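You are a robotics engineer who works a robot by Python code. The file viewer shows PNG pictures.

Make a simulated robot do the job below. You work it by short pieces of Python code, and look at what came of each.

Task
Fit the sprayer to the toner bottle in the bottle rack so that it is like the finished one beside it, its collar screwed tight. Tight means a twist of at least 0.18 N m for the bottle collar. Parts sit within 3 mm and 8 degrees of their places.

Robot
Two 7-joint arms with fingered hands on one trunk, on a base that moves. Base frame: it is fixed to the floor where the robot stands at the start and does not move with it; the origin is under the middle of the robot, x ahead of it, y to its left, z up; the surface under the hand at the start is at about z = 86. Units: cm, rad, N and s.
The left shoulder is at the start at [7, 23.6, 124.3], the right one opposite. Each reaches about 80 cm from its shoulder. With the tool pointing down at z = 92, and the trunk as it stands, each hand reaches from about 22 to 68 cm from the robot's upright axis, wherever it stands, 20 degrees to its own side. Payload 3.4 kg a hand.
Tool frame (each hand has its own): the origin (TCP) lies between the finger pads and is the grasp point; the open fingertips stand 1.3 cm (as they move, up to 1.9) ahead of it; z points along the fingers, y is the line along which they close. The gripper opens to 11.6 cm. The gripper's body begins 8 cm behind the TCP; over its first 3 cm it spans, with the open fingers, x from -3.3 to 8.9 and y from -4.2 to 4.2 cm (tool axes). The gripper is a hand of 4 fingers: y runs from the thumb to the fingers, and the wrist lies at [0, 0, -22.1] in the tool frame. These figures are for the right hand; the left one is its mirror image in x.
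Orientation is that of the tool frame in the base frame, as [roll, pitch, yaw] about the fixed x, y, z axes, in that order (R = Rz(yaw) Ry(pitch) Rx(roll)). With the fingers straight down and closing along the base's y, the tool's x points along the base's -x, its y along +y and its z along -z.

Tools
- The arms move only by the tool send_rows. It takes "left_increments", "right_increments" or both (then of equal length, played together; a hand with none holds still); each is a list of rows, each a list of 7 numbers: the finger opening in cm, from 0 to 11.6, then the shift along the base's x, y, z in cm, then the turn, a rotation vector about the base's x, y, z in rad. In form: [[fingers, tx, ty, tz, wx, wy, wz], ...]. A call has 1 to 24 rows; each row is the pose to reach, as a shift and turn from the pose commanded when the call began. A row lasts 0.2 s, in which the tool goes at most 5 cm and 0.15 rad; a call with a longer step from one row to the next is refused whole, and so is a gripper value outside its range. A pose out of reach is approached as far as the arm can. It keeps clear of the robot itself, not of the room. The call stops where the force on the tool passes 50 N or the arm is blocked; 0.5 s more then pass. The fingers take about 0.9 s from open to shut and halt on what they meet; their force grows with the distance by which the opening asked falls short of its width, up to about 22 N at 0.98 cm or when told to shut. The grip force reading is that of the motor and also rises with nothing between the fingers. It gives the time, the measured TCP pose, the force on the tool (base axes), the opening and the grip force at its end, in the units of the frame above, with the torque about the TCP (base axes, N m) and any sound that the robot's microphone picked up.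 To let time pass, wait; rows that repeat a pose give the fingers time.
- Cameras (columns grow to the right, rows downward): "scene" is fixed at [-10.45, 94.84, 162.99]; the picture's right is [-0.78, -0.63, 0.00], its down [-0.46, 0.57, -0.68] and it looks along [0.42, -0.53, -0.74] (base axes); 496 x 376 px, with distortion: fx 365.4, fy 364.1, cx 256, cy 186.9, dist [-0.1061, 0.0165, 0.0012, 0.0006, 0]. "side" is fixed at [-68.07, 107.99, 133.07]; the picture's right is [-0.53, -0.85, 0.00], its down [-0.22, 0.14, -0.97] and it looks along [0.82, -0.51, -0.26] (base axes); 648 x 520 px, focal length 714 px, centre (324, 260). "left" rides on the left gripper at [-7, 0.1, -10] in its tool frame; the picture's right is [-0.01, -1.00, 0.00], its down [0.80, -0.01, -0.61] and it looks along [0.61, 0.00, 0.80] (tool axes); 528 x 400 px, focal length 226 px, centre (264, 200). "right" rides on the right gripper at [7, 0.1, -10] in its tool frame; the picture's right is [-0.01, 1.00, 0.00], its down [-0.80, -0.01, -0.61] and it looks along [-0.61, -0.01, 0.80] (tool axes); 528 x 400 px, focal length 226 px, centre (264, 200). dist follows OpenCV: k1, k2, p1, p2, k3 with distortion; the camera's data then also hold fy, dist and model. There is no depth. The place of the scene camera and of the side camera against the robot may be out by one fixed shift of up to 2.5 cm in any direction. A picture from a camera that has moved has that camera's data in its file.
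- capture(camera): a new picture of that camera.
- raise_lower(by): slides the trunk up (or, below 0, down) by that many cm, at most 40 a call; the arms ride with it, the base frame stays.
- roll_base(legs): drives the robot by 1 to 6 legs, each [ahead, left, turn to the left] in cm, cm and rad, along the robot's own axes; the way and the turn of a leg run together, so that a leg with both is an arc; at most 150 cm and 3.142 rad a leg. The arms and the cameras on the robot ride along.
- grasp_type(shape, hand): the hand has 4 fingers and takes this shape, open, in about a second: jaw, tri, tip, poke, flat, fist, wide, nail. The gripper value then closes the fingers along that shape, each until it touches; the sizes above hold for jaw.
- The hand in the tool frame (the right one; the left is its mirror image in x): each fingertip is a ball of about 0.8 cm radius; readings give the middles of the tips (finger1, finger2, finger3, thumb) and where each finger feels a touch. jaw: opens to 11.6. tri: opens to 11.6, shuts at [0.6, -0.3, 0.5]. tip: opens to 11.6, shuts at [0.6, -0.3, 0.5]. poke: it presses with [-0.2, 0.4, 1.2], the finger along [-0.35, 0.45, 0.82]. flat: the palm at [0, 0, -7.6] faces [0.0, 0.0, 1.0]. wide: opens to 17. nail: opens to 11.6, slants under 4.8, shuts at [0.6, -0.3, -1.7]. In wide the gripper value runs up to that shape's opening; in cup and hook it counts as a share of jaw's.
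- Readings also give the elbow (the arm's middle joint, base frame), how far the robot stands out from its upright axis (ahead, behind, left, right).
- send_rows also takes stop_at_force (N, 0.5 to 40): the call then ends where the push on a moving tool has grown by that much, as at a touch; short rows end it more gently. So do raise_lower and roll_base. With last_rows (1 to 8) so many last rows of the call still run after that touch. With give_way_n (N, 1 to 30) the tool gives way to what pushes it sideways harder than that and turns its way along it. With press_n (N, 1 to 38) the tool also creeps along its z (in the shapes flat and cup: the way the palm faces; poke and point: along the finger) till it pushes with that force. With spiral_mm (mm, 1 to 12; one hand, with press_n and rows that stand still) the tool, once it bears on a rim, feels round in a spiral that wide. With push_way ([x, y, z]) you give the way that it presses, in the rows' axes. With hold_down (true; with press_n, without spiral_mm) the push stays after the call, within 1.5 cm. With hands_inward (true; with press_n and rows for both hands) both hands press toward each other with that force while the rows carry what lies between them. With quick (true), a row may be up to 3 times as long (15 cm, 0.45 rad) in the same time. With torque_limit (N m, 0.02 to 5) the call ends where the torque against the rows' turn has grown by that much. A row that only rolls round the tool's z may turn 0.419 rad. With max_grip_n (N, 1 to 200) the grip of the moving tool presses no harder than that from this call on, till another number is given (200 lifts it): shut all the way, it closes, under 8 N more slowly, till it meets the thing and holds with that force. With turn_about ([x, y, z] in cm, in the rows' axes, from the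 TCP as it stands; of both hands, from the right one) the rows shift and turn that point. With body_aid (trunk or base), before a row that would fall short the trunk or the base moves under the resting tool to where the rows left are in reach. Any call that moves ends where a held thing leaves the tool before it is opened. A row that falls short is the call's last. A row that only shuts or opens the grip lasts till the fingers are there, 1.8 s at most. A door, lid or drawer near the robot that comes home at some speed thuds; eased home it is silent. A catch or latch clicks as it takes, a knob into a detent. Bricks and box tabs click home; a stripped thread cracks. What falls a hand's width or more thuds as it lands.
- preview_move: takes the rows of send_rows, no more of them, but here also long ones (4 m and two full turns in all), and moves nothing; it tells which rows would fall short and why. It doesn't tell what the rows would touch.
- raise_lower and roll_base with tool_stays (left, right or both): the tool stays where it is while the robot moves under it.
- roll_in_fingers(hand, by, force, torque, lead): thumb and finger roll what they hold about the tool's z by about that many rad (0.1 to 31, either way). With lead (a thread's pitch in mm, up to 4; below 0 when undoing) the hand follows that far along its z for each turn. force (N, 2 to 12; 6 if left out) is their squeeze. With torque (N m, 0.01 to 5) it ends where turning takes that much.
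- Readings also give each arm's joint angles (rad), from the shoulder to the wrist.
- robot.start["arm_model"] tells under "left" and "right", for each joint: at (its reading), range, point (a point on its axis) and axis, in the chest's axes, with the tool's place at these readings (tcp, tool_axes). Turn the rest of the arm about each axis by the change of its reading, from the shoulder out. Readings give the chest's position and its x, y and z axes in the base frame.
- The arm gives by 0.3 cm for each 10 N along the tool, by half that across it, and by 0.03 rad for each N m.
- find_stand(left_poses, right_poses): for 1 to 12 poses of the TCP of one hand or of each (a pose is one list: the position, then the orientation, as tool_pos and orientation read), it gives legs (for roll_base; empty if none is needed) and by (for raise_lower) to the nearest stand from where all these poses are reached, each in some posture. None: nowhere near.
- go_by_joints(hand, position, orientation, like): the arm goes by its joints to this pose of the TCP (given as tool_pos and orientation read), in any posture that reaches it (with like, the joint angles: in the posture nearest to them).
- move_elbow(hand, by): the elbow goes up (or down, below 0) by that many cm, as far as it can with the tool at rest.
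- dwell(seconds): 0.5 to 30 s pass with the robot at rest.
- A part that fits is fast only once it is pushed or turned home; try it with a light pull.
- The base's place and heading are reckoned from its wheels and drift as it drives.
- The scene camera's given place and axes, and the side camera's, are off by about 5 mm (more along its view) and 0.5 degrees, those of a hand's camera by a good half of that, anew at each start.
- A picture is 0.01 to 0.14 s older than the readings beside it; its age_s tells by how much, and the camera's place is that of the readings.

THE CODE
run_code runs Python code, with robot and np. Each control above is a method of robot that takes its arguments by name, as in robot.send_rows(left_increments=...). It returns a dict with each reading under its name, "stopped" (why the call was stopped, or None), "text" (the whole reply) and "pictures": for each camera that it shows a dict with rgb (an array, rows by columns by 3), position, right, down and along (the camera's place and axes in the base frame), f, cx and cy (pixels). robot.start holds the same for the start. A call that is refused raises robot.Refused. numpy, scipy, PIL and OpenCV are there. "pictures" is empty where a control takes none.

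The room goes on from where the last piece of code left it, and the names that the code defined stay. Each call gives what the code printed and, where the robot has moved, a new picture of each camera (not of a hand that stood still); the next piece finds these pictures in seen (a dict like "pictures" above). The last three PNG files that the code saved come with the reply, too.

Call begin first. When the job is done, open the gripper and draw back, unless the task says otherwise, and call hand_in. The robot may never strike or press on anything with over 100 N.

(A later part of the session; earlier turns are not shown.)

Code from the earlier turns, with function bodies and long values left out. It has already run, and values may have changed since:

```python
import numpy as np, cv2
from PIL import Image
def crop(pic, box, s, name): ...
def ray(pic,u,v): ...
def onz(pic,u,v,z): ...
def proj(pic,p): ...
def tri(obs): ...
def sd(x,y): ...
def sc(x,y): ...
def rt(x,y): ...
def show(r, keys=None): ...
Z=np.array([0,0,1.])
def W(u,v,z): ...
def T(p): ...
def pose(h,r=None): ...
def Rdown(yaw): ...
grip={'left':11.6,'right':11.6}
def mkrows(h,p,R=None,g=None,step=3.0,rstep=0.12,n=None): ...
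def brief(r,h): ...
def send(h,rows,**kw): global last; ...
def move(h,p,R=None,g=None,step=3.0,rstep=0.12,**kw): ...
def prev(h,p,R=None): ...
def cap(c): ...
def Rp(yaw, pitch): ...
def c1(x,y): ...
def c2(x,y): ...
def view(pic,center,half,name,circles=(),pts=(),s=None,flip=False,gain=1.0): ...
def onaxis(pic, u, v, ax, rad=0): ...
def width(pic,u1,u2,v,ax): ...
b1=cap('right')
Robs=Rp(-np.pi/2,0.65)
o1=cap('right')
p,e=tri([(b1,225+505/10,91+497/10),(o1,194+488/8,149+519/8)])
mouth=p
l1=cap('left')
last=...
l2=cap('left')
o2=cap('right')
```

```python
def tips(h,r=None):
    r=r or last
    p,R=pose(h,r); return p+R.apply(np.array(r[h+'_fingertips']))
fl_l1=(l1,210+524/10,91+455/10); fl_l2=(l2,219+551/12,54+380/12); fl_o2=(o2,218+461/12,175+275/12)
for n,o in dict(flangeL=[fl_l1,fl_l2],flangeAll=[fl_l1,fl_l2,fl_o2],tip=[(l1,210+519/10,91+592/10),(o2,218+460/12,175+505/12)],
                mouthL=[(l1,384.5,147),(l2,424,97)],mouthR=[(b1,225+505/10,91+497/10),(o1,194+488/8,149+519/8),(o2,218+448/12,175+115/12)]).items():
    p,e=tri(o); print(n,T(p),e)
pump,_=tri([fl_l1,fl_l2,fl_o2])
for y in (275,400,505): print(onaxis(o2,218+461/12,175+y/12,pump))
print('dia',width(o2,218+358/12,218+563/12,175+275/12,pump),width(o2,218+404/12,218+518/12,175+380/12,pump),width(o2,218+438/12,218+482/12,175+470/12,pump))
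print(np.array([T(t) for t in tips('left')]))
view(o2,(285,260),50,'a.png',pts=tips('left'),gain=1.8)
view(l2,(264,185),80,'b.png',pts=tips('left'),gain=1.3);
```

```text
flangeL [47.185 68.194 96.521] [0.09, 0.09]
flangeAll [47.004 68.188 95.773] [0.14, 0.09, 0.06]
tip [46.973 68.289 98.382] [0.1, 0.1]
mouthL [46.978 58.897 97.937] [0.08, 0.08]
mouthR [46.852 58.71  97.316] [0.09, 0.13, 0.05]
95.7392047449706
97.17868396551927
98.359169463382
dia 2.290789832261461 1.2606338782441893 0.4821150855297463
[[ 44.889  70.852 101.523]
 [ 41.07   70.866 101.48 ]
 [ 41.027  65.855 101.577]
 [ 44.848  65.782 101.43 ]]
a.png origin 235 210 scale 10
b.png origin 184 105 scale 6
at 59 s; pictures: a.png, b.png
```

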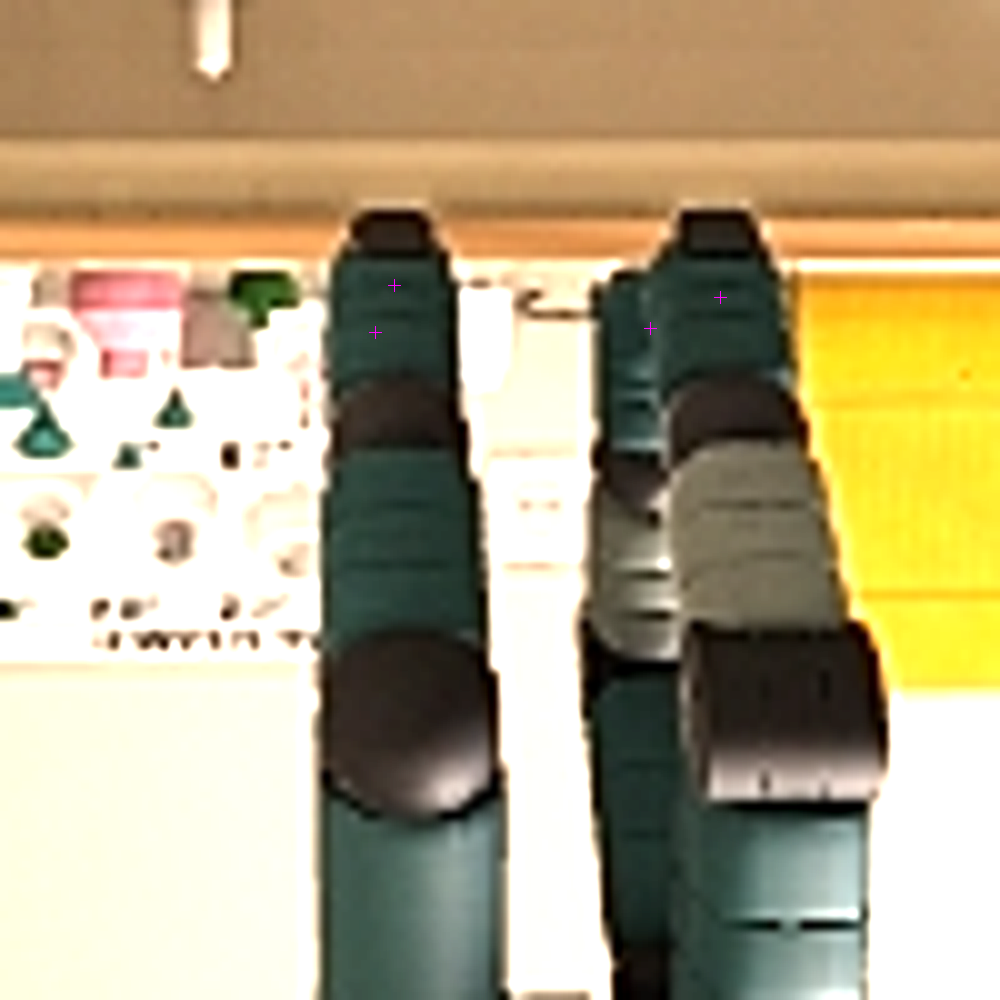

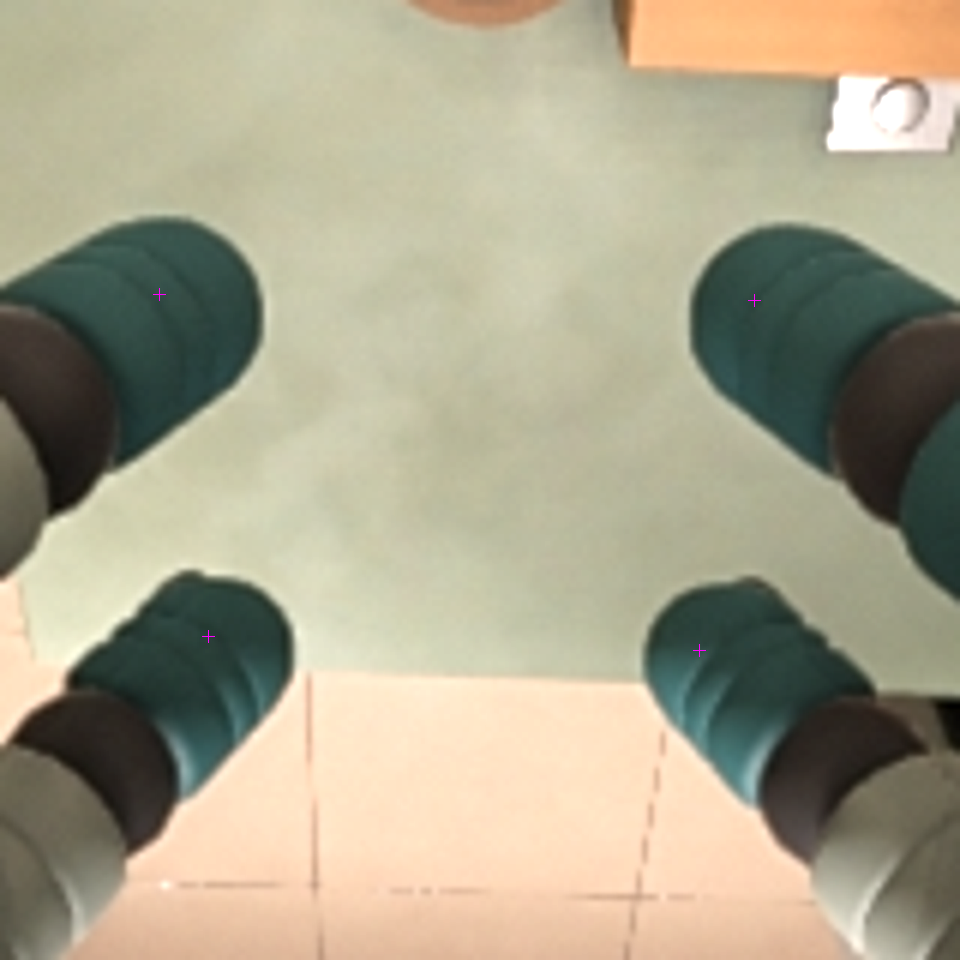

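```python
def goto(h,p,R=None,tol=0.05,n=3,**kw):
    r=move(h,p,R,**kw)
    for i in range(n):
        if r['stopped']: break
        p0,R0=pose(h)
        if np.linalg.norm(p0-p)<tol and (R is None or (R*R0.inv()).magnitude()<0.005): break
        r=move(h,p,R,**kw)
    return r
pump=W(46.95,68.3,95.75)
goto('left',W(45.05,68.3,100),Rdown(np.pi))
goto('left',W(45.05,68.3,97.25),Rdown(np.pi),step=1.0,stop_at_force=4)
l3=cap('left'); o3=cap('right')
view(l3,(264,160),60,'a.png',pts=[pump+Z*1.0])
view(o3,pump+Z*1.5,40,'b.png',pts=[pump],gain=1.6);
```

```text
left t 59.6 uvz [44.973 68.188 99.95 ] x [-1.     0.006  0.01 ] z [-0.01  -0.002 -1.   ] F [-0.651 -0.476  0.4  ] Tq [-0.016 -0.037 -0.03 ] open 3.52 gf 0.0 stopped None
left t 60.3 uvz [45.123 68.45  99.98 ] x [-1.    -0.004 -0.005] z [ 0.005 -0.002 -1.   ] F [-0.173 -0.142  0.1  ] Tq [ 0.005 -0.013  0.   ] open 3.52 gf 0.0 stopped None
left t 60.8 uvz [ 45.093  68.408 100.19 ] x [-1.    -0.004 -0.005] z [ 0.005 -0.002 -1.   ] F [-0.315  0.031  0.6  ] Tq [ 0.019 -0.03   0.01 ] open 3.52 gf 0.0 stopped None
left t 61.4 uvz [ 45.024  68.056 100.   ] x [-1.     0.005  0.009] z [-0.009  0.006 -1.   ] F [-0.315  0.031  0.1  ] Tq [0.004 0.009 0.01 ] open 3.52 gf 0.1 stopped None
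left t 63.2 uvz [44.934 68.37  97.18 ] x [-1.    -0.003 -0.005] z [ 0.005 -0.003 -1.   ] F [ 0.101 -0.264 -0.7  ] Tq [-0.004 -0.009  0.01 ] open 3.52 gf 0.1 stopped None
left t 63.8 uvz [45.067 68.398 97.29 ] x [-1.    -0.001 -0.003] z [ 0.003 -0.005 -1.   ] F [ 0.713  1.105 -0.4  ] Tq [0.016 0.037 0.01 ] open 3.52 gf 0.1 stopped None
left t 64.6 uvz [45.087 68.247 97.42 ] x [-1.    -0.002 -0.001] z [ 0.001  0.006 -1.   ] F [-0.223 -0.01  -0.6  ] Tq [0.03  0.019 0.01 ] open 3.52 gf 0.1 stopped None
left t 65.5 uvz [45.203 68.359 97.08 ] x [-1.     0.001  0.01 ] z [-0.01   0.002 -1.   ] F [ 0.538 -0.021 -1.   ] Tq [-0.018  0.008 -0.04 ] open 3.52 gf 0.1 stopped None
a.png origin 204 100 scale 8
b.png origin 217 169 scale 12
at 65 s; pictures: scene, left, side, a.png, b.png
```

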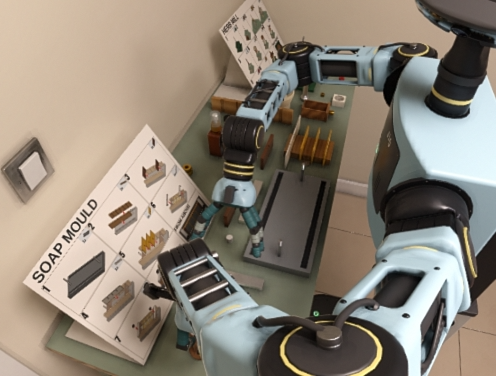

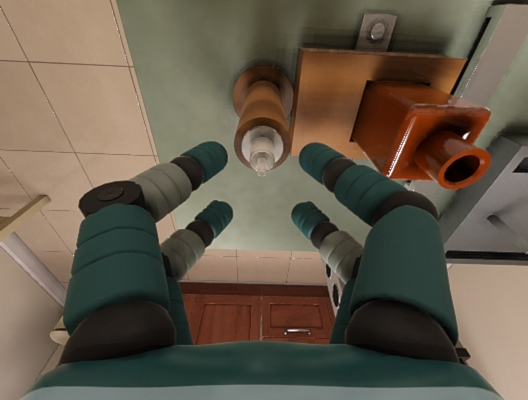

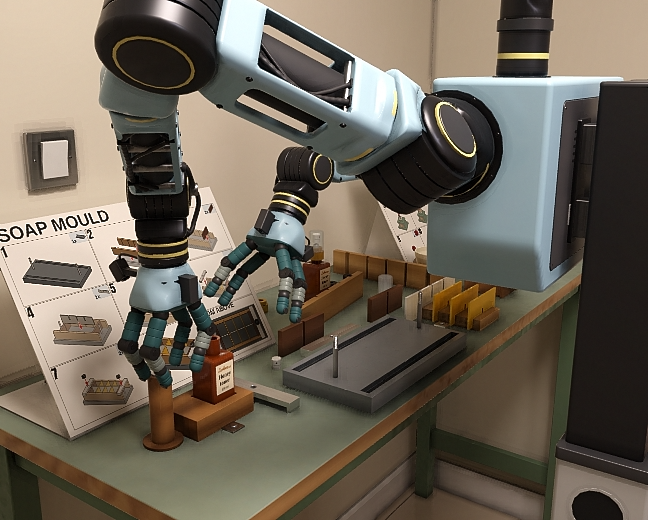

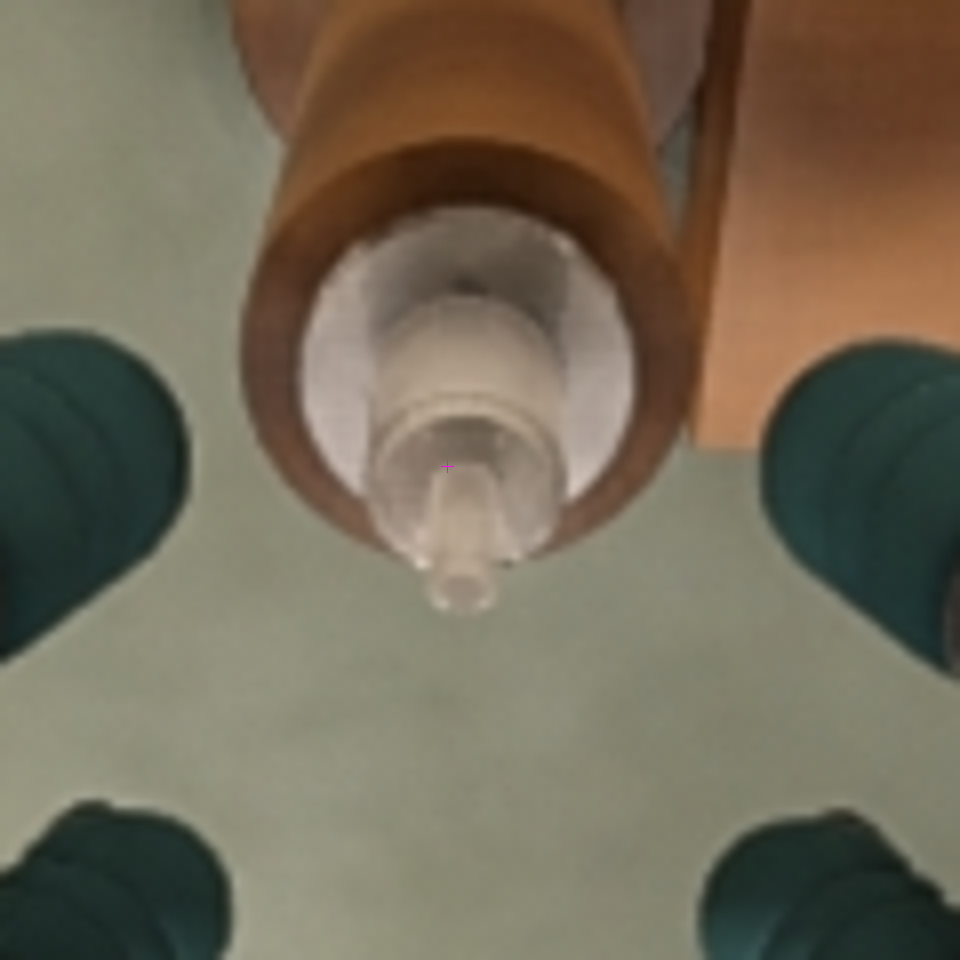

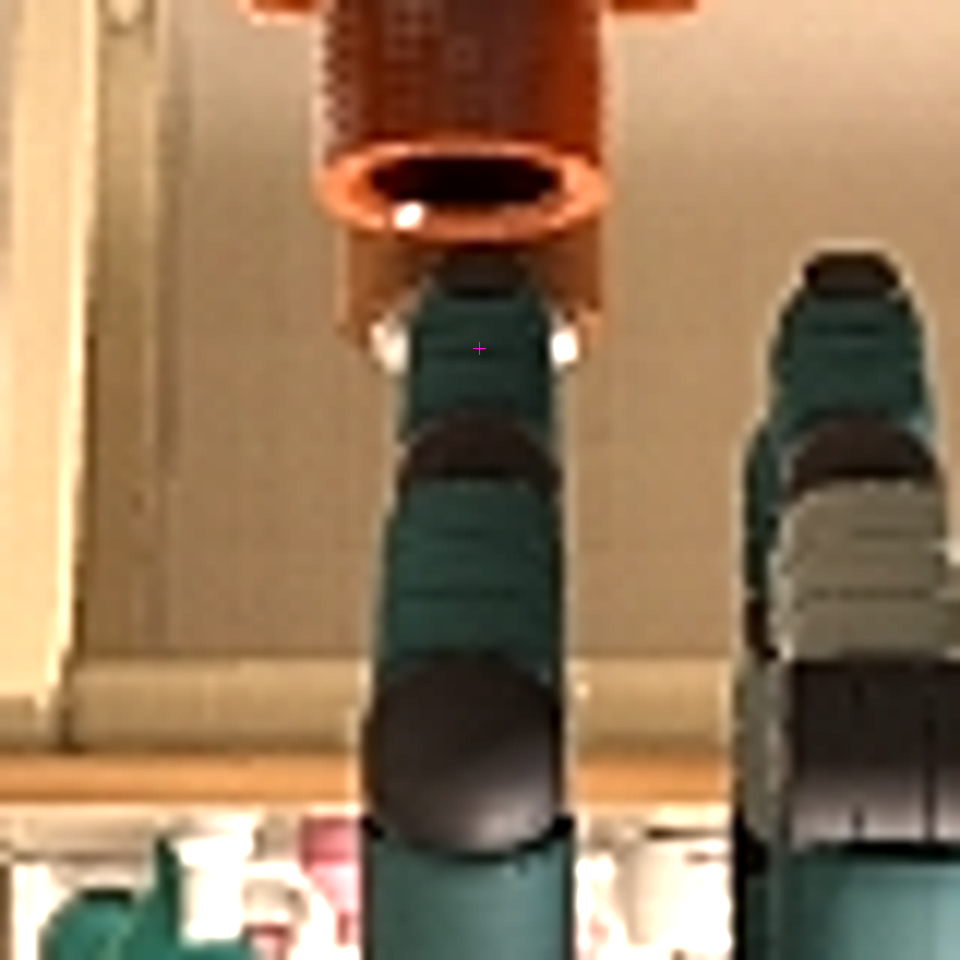

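```python
def rel(h,du=0,dv=0,dz=0,w=(0,0,0),g=None,n=None,step=2.0,rstep=0.12,hold=0,**kw):
    d=W(du,dv,dz); w=W(*w); g=grip[h] if g is None else g
    n=n or int(max(1,np.ceil(np.linalg.norm(d)/step),np.ceil(np.linalg.norm(w)/rstep)))
    rows=[[g,*(d*(i+1)/n),*(w*(i+1)/n)] for i in range(n)]
    return send(h,rows+[rows[-1]]*hold,**kw)
def extra(r):
    base=('clock','_tool_pos','_orientation','_wrist_','_opening','_finger_force','_shape','_joint angles','_elbow','trunk travel','robot x','stands out','chest ')
    for l in r['text'].split('\n'):
        if not any(b in l.split(':')[0] for b in base): print('  ',l)
rel('left',0.05,0.05,0)
rel('left',g=2.0)
r=rel('left',g=0,hold=3,max_grip_n=7); extra(r)
l4=cap('left'); o4=cap('right')
view(l4,(264,160),60,'a.png')
view(o4,pump+Z*1.5,40,'b.png',gain=1.6);
```

```text
left t 66.0 uvz [45.261 68.366 97.12 ] x [-1.     0.001  0.01 ] z [-0.01   0.002 -1.   ] F [ 1.523 -0.023 -0.9  ] Tq [-0.027  0.012 -0.01 ] open 3.52 gf 0.0 stopped None
left t 67.4 uvz [45.187 68.3   97.08 ] x [-1.    -0.001  0.01 ] z [-0.01   0.002 -1.   ] F [-0.08   0.802  0.6  ] Tq [-0.004 -0.009  0.01 ] open 2.04 gf 0.0 stopped None
left t 69.3 uvz [45.183 68.291 97.08 ] x [-1.     0.001  0.01 ] z [-0.01   0.002 -1.   ] F [ 0.262 -0.884  0.2  ] Tq [-0.004 -0.009 -0.03 ] open 0.57 gf 7.1 stopped None
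   left_mean force: [0.02, -0.2, 0.02]
   left_fingertips: [[-1.87, 1.34, 0.44], [1.86, 0.49, 0.3], [1.88, -0.62, 0.52], [-1.94, -1.01, 0.34]]
   left_touch: [[-1.86, 0.77, 0.36], -, -, [-1.98, -0.48, 0.56]]
   right_mean force: [-0.17, -0.18, -0.16]
   right_fingertips: [[1.88, 6.65, 0.48], [-2.01, 6.73, 0.48], [-1.9, -6.58, 0.45], [1.83, -6.59, 0.47]]
   left joints allow a turn about the tool's z of: [2.269, -3.84]
a.png origin 204 100 scale 8
b.png origin 217 169 scale 12
at 69 s; pictures: scene, left, side, a.png, b.png
```

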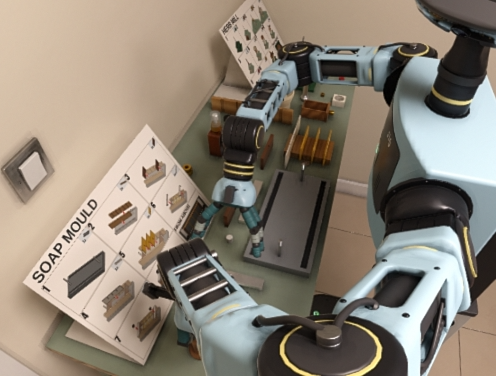

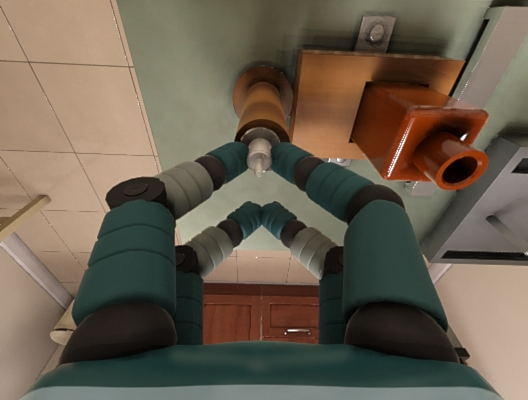

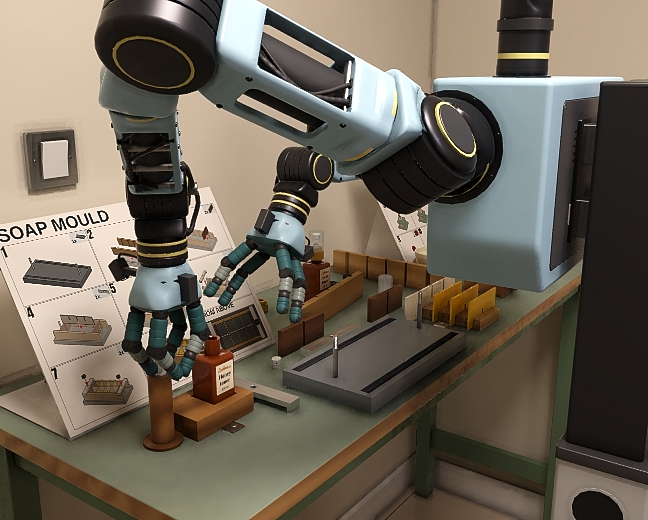

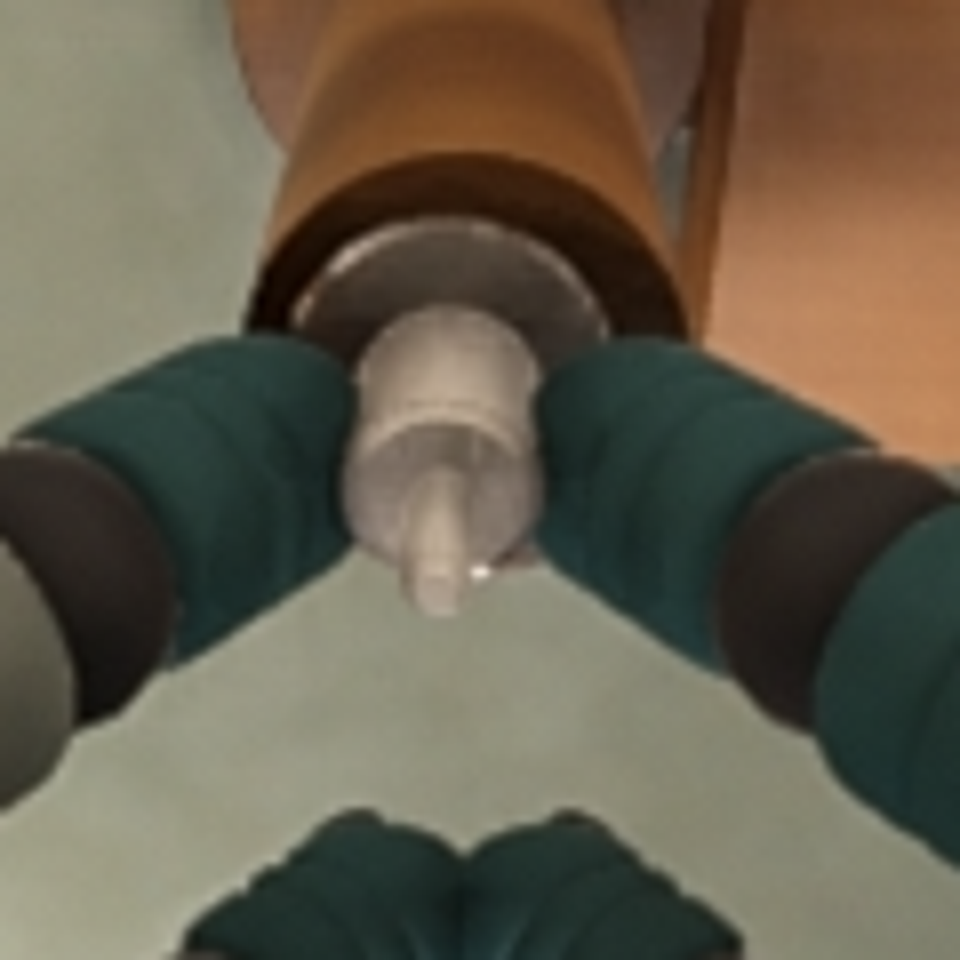

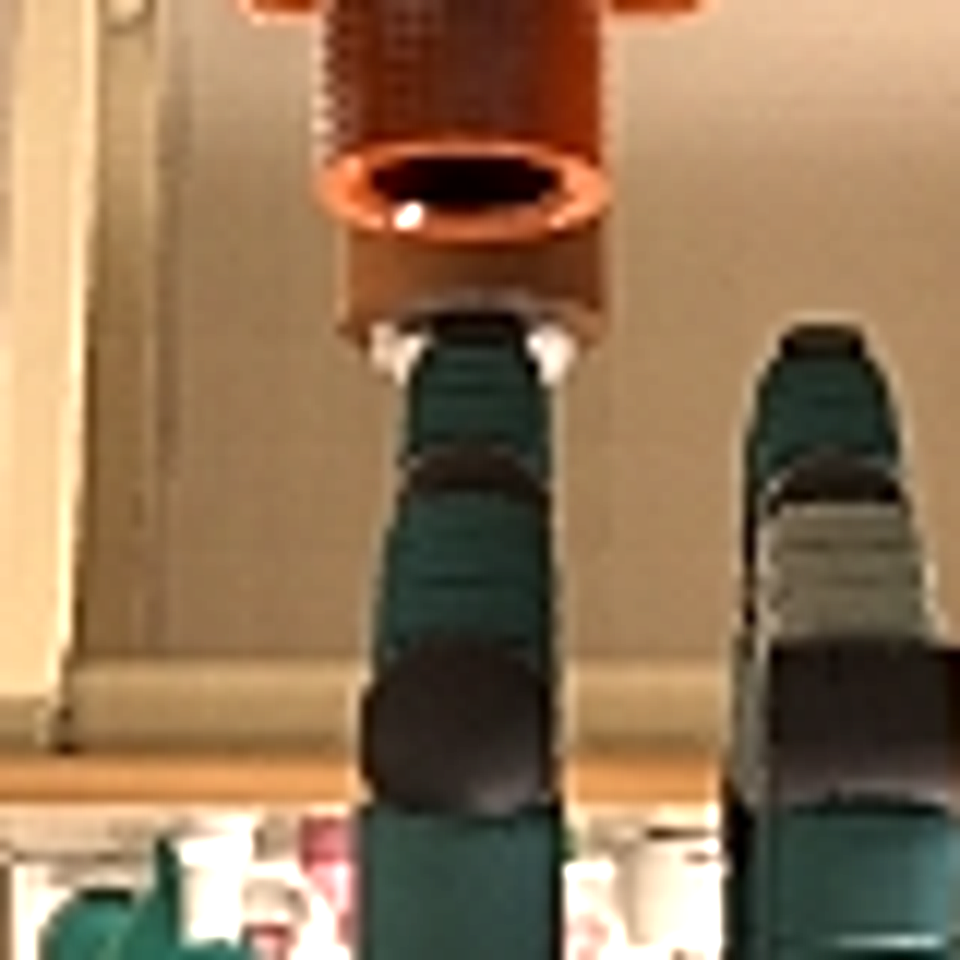

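```python
r=rel('left',0,0,3.5,step=0.4); extra(r)
l5=cap('left'); o5=cap('right')
view(l5,(264,140),70,'a.png')
view(o5,pump+Z*3,50,'b.png',gain=1.6)
view(cap('side'),(185,385),70,'c.png');
```

```text
left t 71.6 uvz [ 45.201  68.305 100.75 ] x [-1.    -0.001  0.01 ] z [-0.01   0.002 -1.   ] F [-0.142  0.173 -0.7  ] Tq [0.008 0.018 0.   ] open 0.53 gf 6.9 stopped None
   left_fingertips: [[-1.87, 1.34, 0.44], [1.86, 0.49, 0.3], [1.88, -0.62, 0.52], [-1.94, -1.01, 0.34]]
   left_touch: [[-1.9, 0.68, 0.42], -, -, [-1.93, -0.49, 0.43]]
   right_fingertips: [[1.88, 6.65, 0.48], [-2.01, 6.73, 0.48], [-1.9, -6.58, 0.45], [1.83, -6.59, 0.47]]
   left joints allow a turn about the tool's z of: [2.094, -4.014]
a.png origin 194 70 scale 7
b.png origin 207 170 scale 10
c.png origin 115 315 scale 7
at 72 s; pictures: scene, left, side, a.png, b.png, c.png
```

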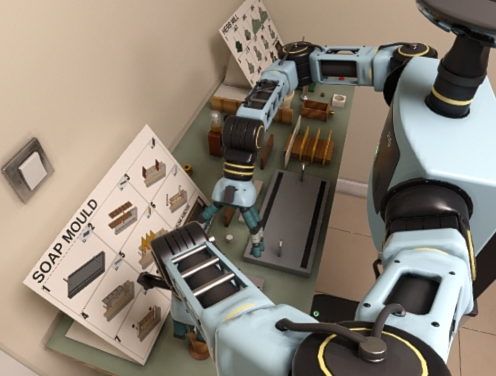

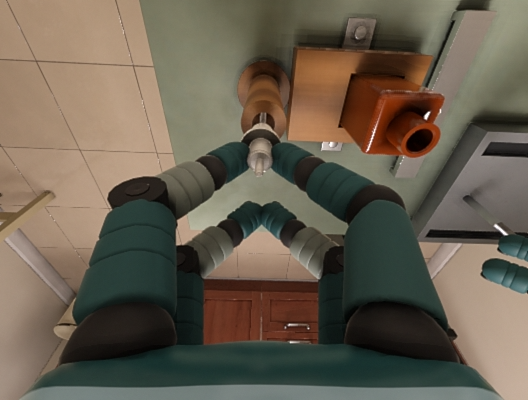

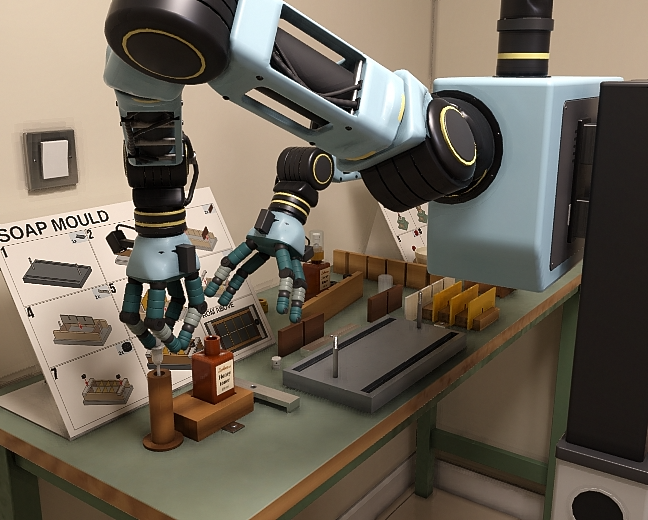

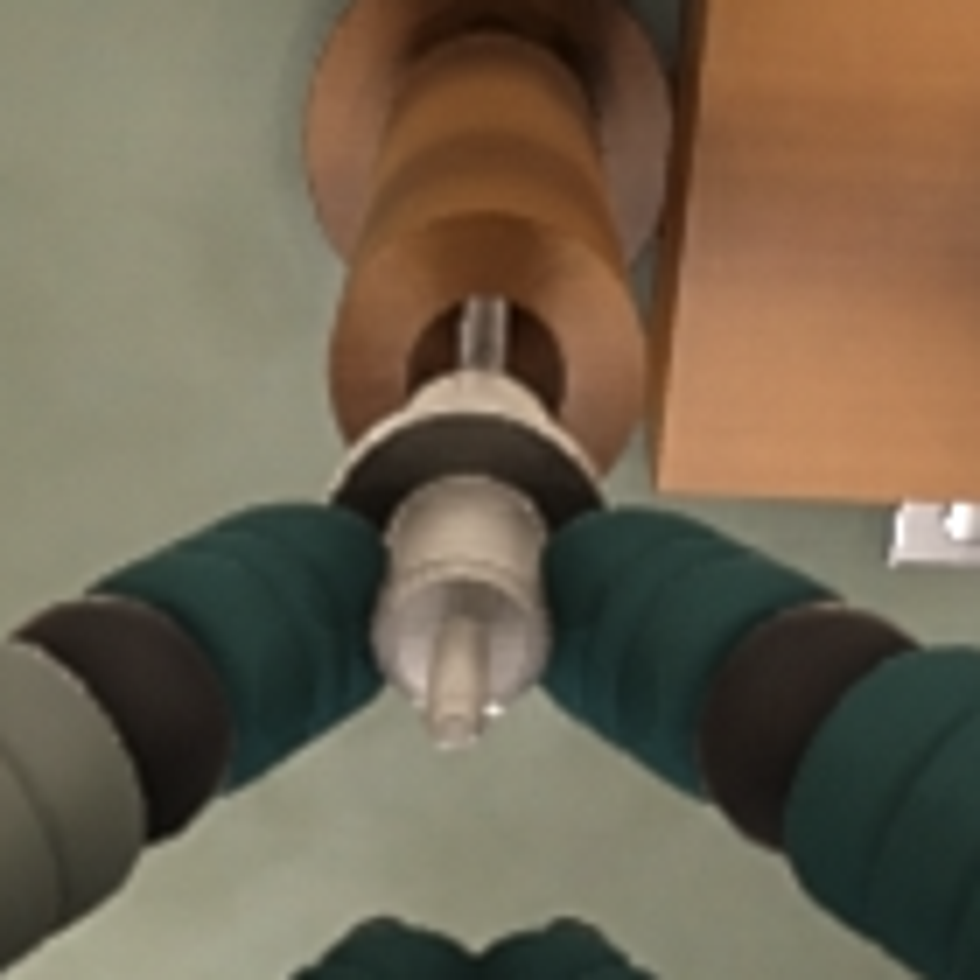

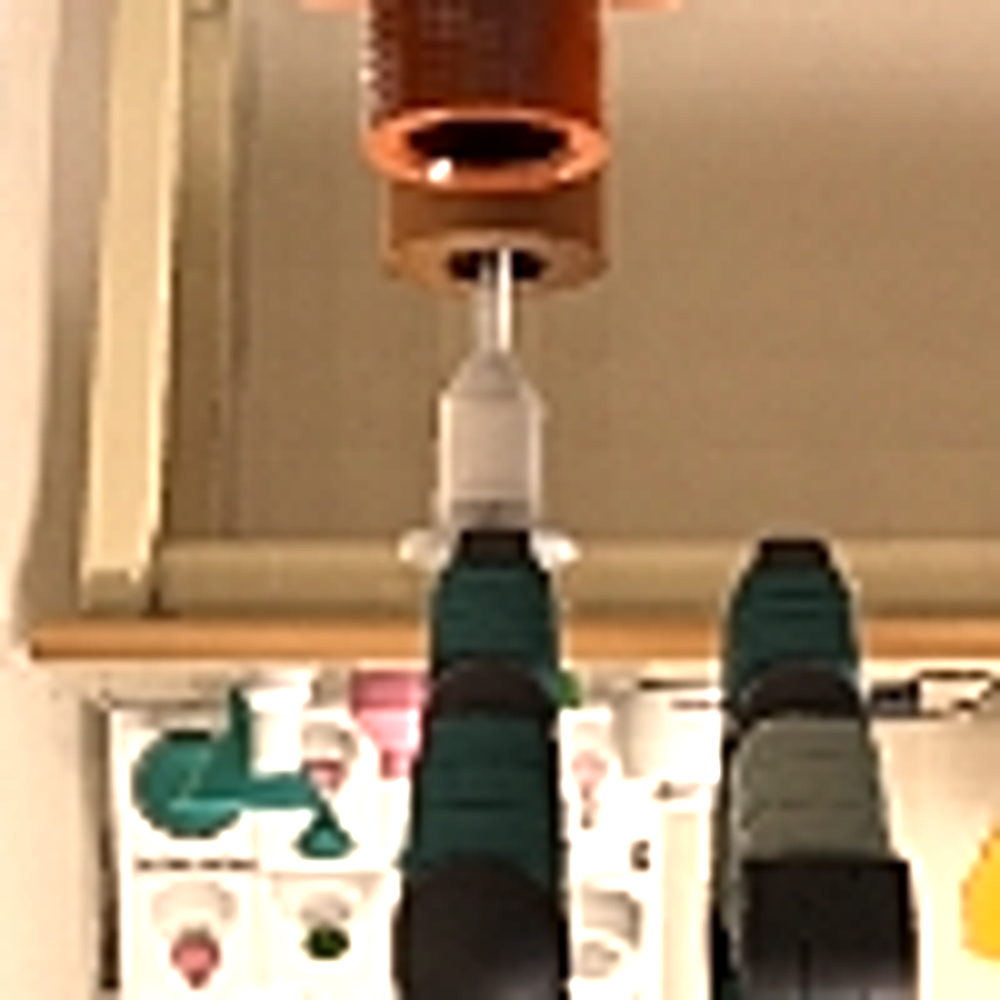

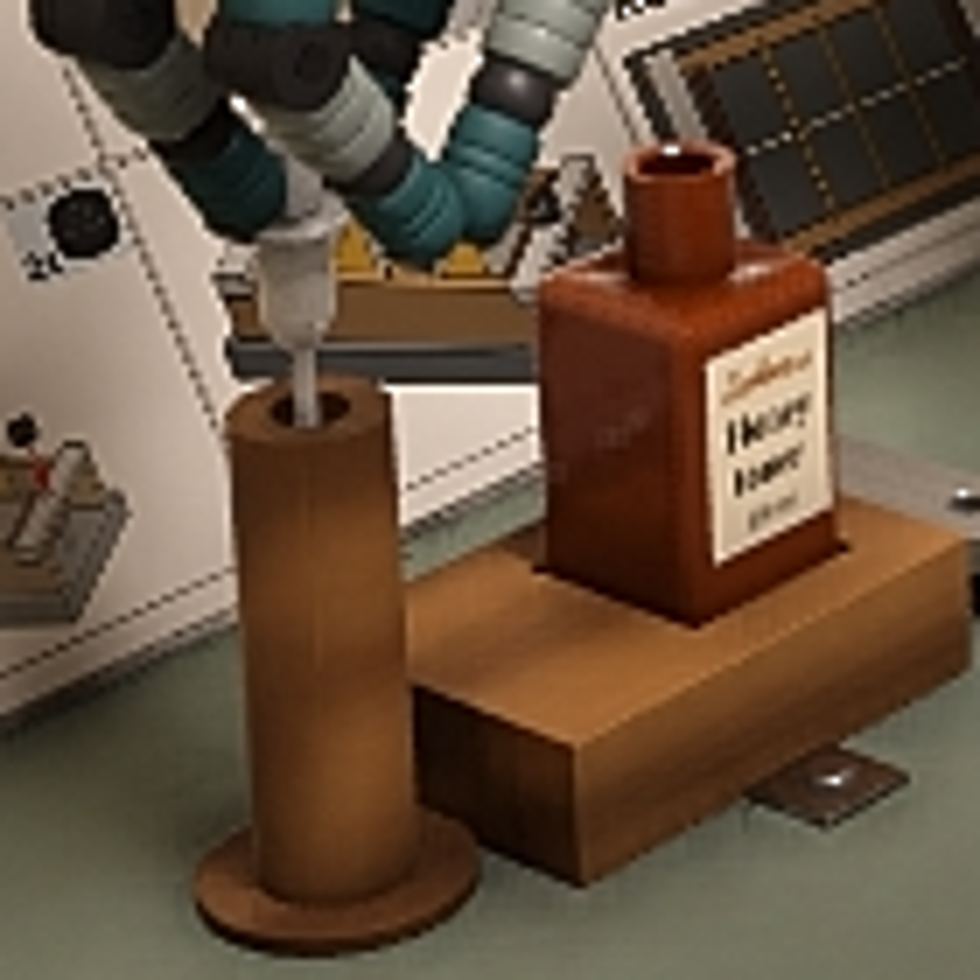

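```python
r=rel('left',0,0,9,step=0.6); extra(r)
l5=cap('left'); o5=cap('right'); s5=cap('side')
view(l5,(264,130),60,'a.png')
view(o5,pump+Z*6,70,'b.png',gain=1.3)
view(s5,(185,340),70,'c.png');
```

```text
left t 75.0 uvz [ 45.084  68.314 109.66 ] x [-1.     0.001  0.01 ] z [-0.01   0.002 -1.   ] F [ 0.039 -0.894 -0.3  ] Tq [ 0.046 -0.02  -0.01 ] open 0.53 gf 7.1 stopped None
   left_fingertips: [[-1.87, 1.34, 0.44], [1.86, 0.49, 0.3], [1.88, -0.62, 0.52], [-1.94, -1.01, 0.34]]
   left_touch: [[-1.94, 0.74, 0.36], -, -, [-1.98, -0.5, 0.49]]
   right_fingertips: [[1.88, 6.65, 0.48], [-2.01, 6.73, 0.48], [-1.9, -6.58, 0.45], [1.83, -6.59, 0.47]]
   left joints allow a turn about the tool's z of: [2.094, -4.189]
a.png origin 204 70 scale 8
b.png origin 187 173 scale 7
c.png origin 115 270 scale 7
at 75 s; pictures: scene, left, side, a.png, b.png, c.png
```

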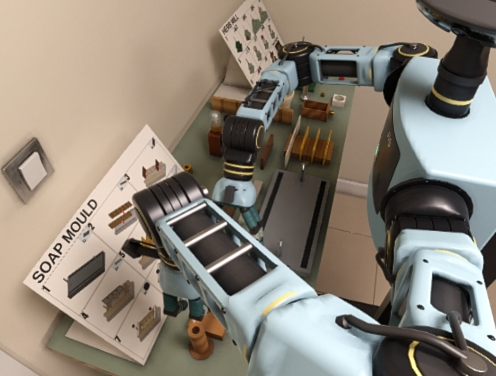

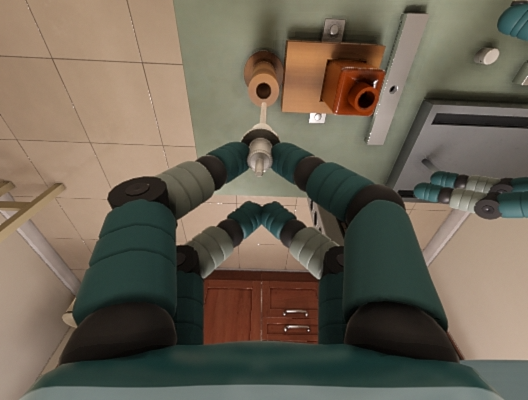

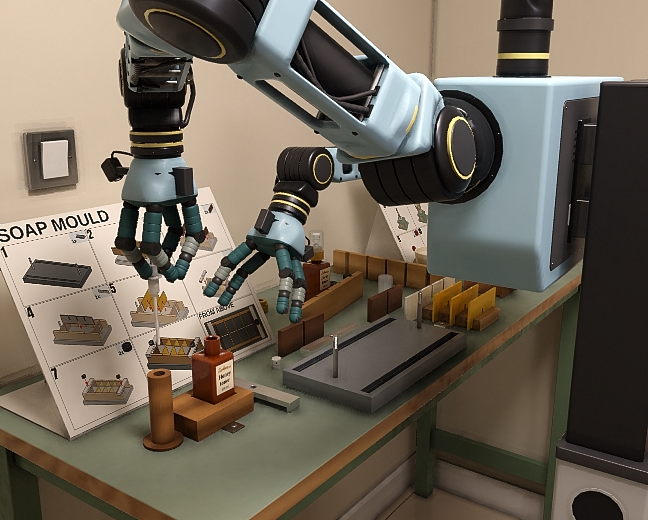

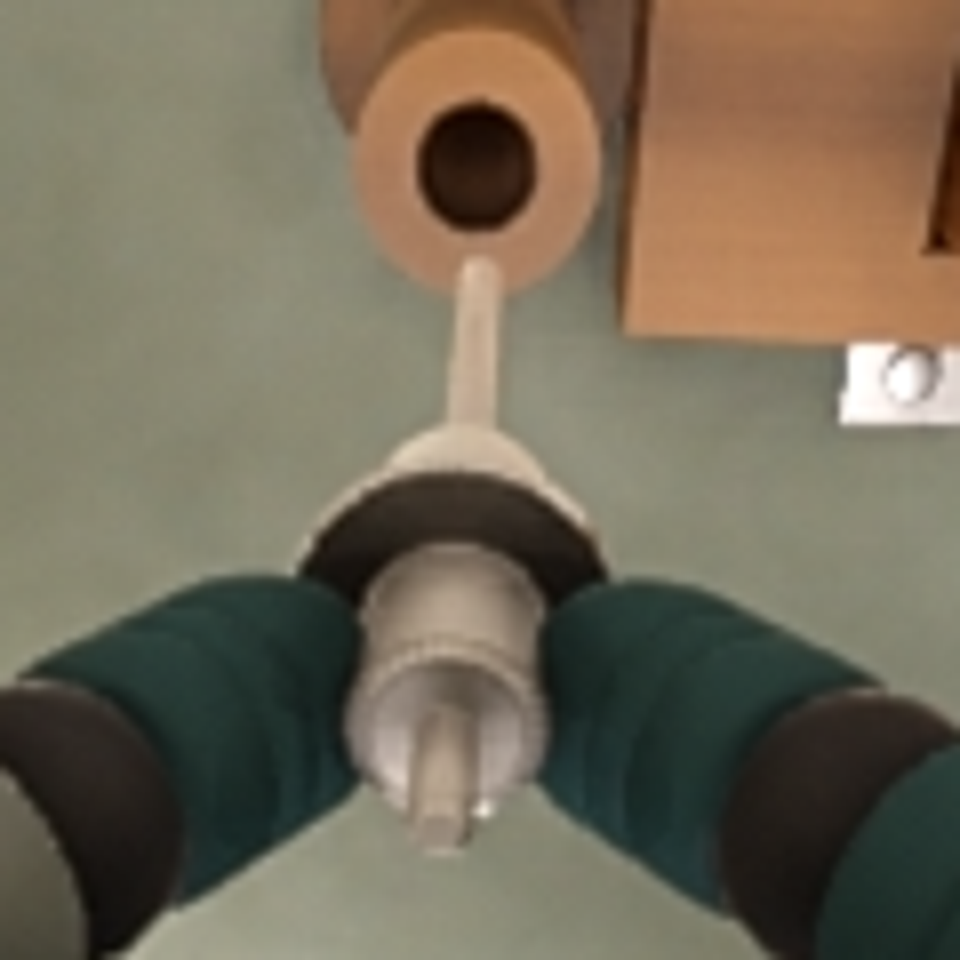

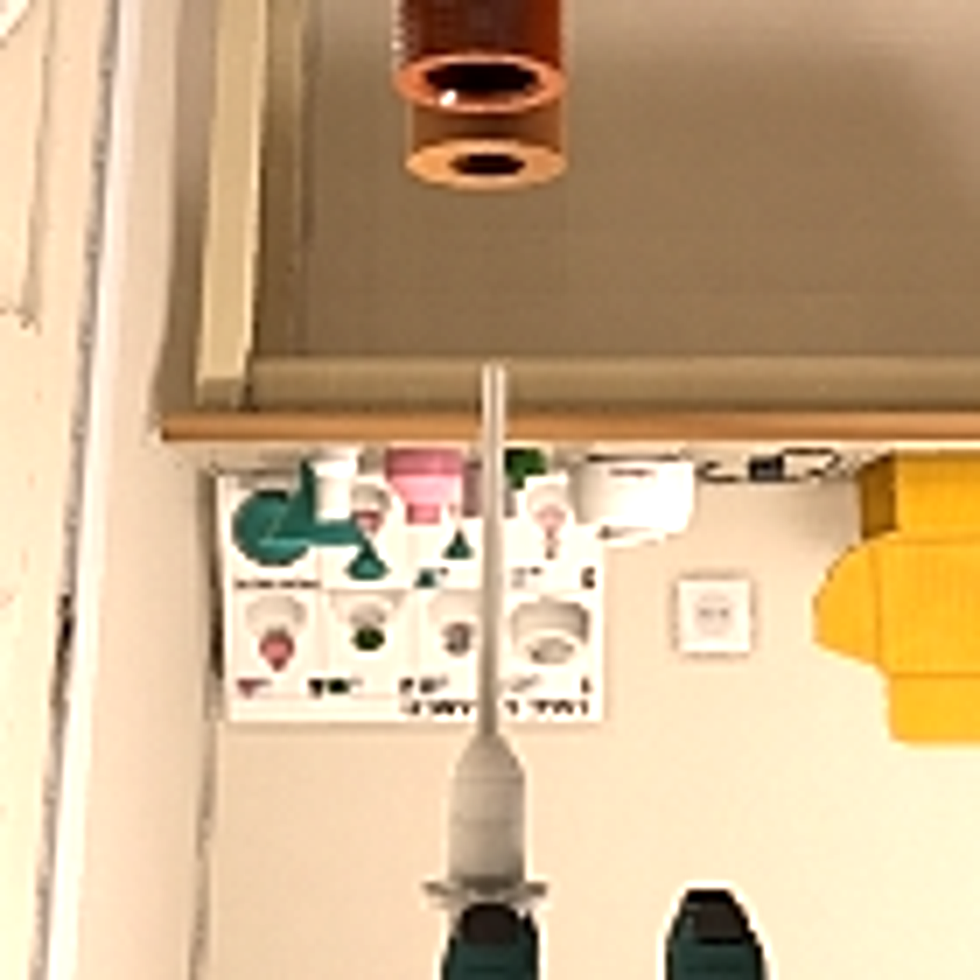

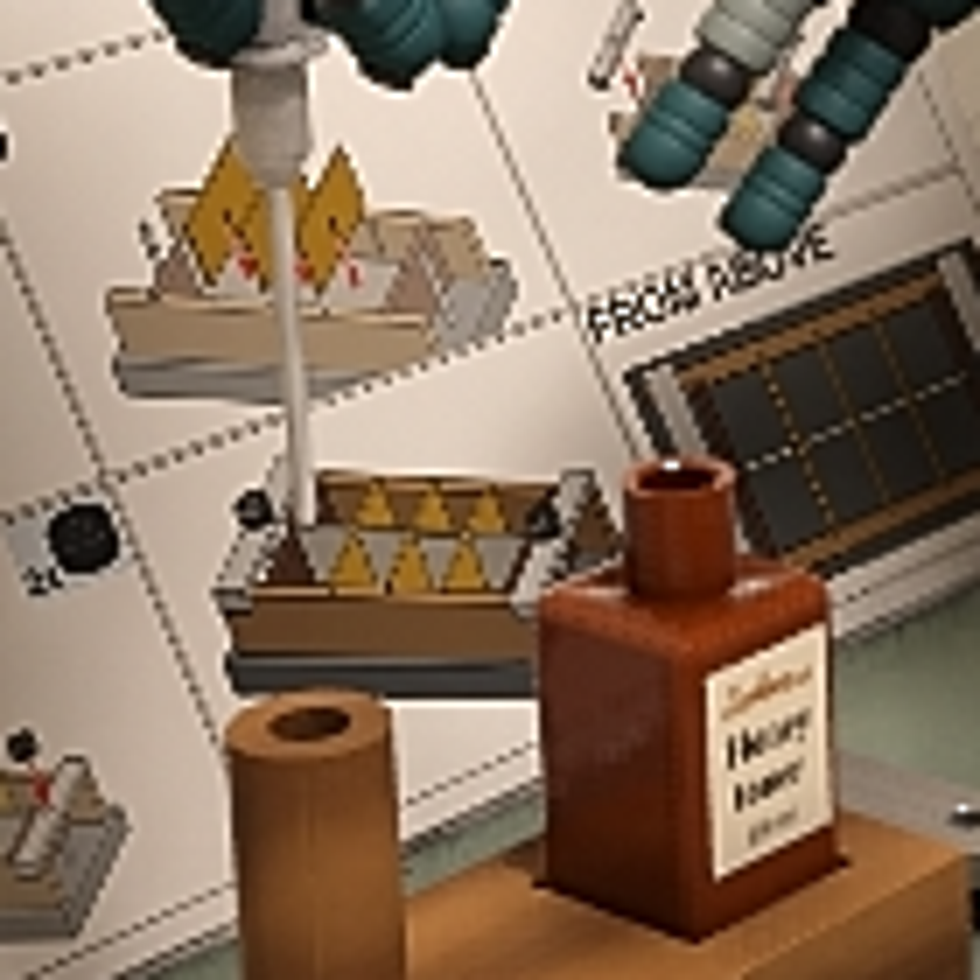

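```python
r=rel('left',0,-9.45,0,step=1.0)
r=rel('left',0,0,-1.2,step=0.6)
l6=cap('left'); o6=cap('right'); s6=cap('side')
view(l6,(264,115),40,'a.png')
view(o6,mouth+Z*2,40,'b.png',gain=1.3)
view(s6,(212,320),40,'c.png');
```

```text
left t 77.5 uvz [ 45.161  58.97  109.86 ] x [-1.     0.006  0.007] z [-0.007 -0.004 -1.   ] F [0.732 0.659 0.2  ] Tq [-0.003 -0.031  0.02 ] open 0.55 gf 6.8 stopped None
left t 78.4 uvz [ 44.977  58.877 108.65 ] x [-1.     0.006  0.007] z [-0.007 -0.006 -1.   ] F [ 0.66   0.253 -1.1  ] Tq [-0.001  0.022  0.   ] open 0.55 gf 6.7 stopped None
a.png origin 224 75 scale 12
b.png origin 215 167 scale 12
c.png origin 172 280 scale 12
at 78 s; pictures: scene, left, side, a.png, b.png, c.png
```

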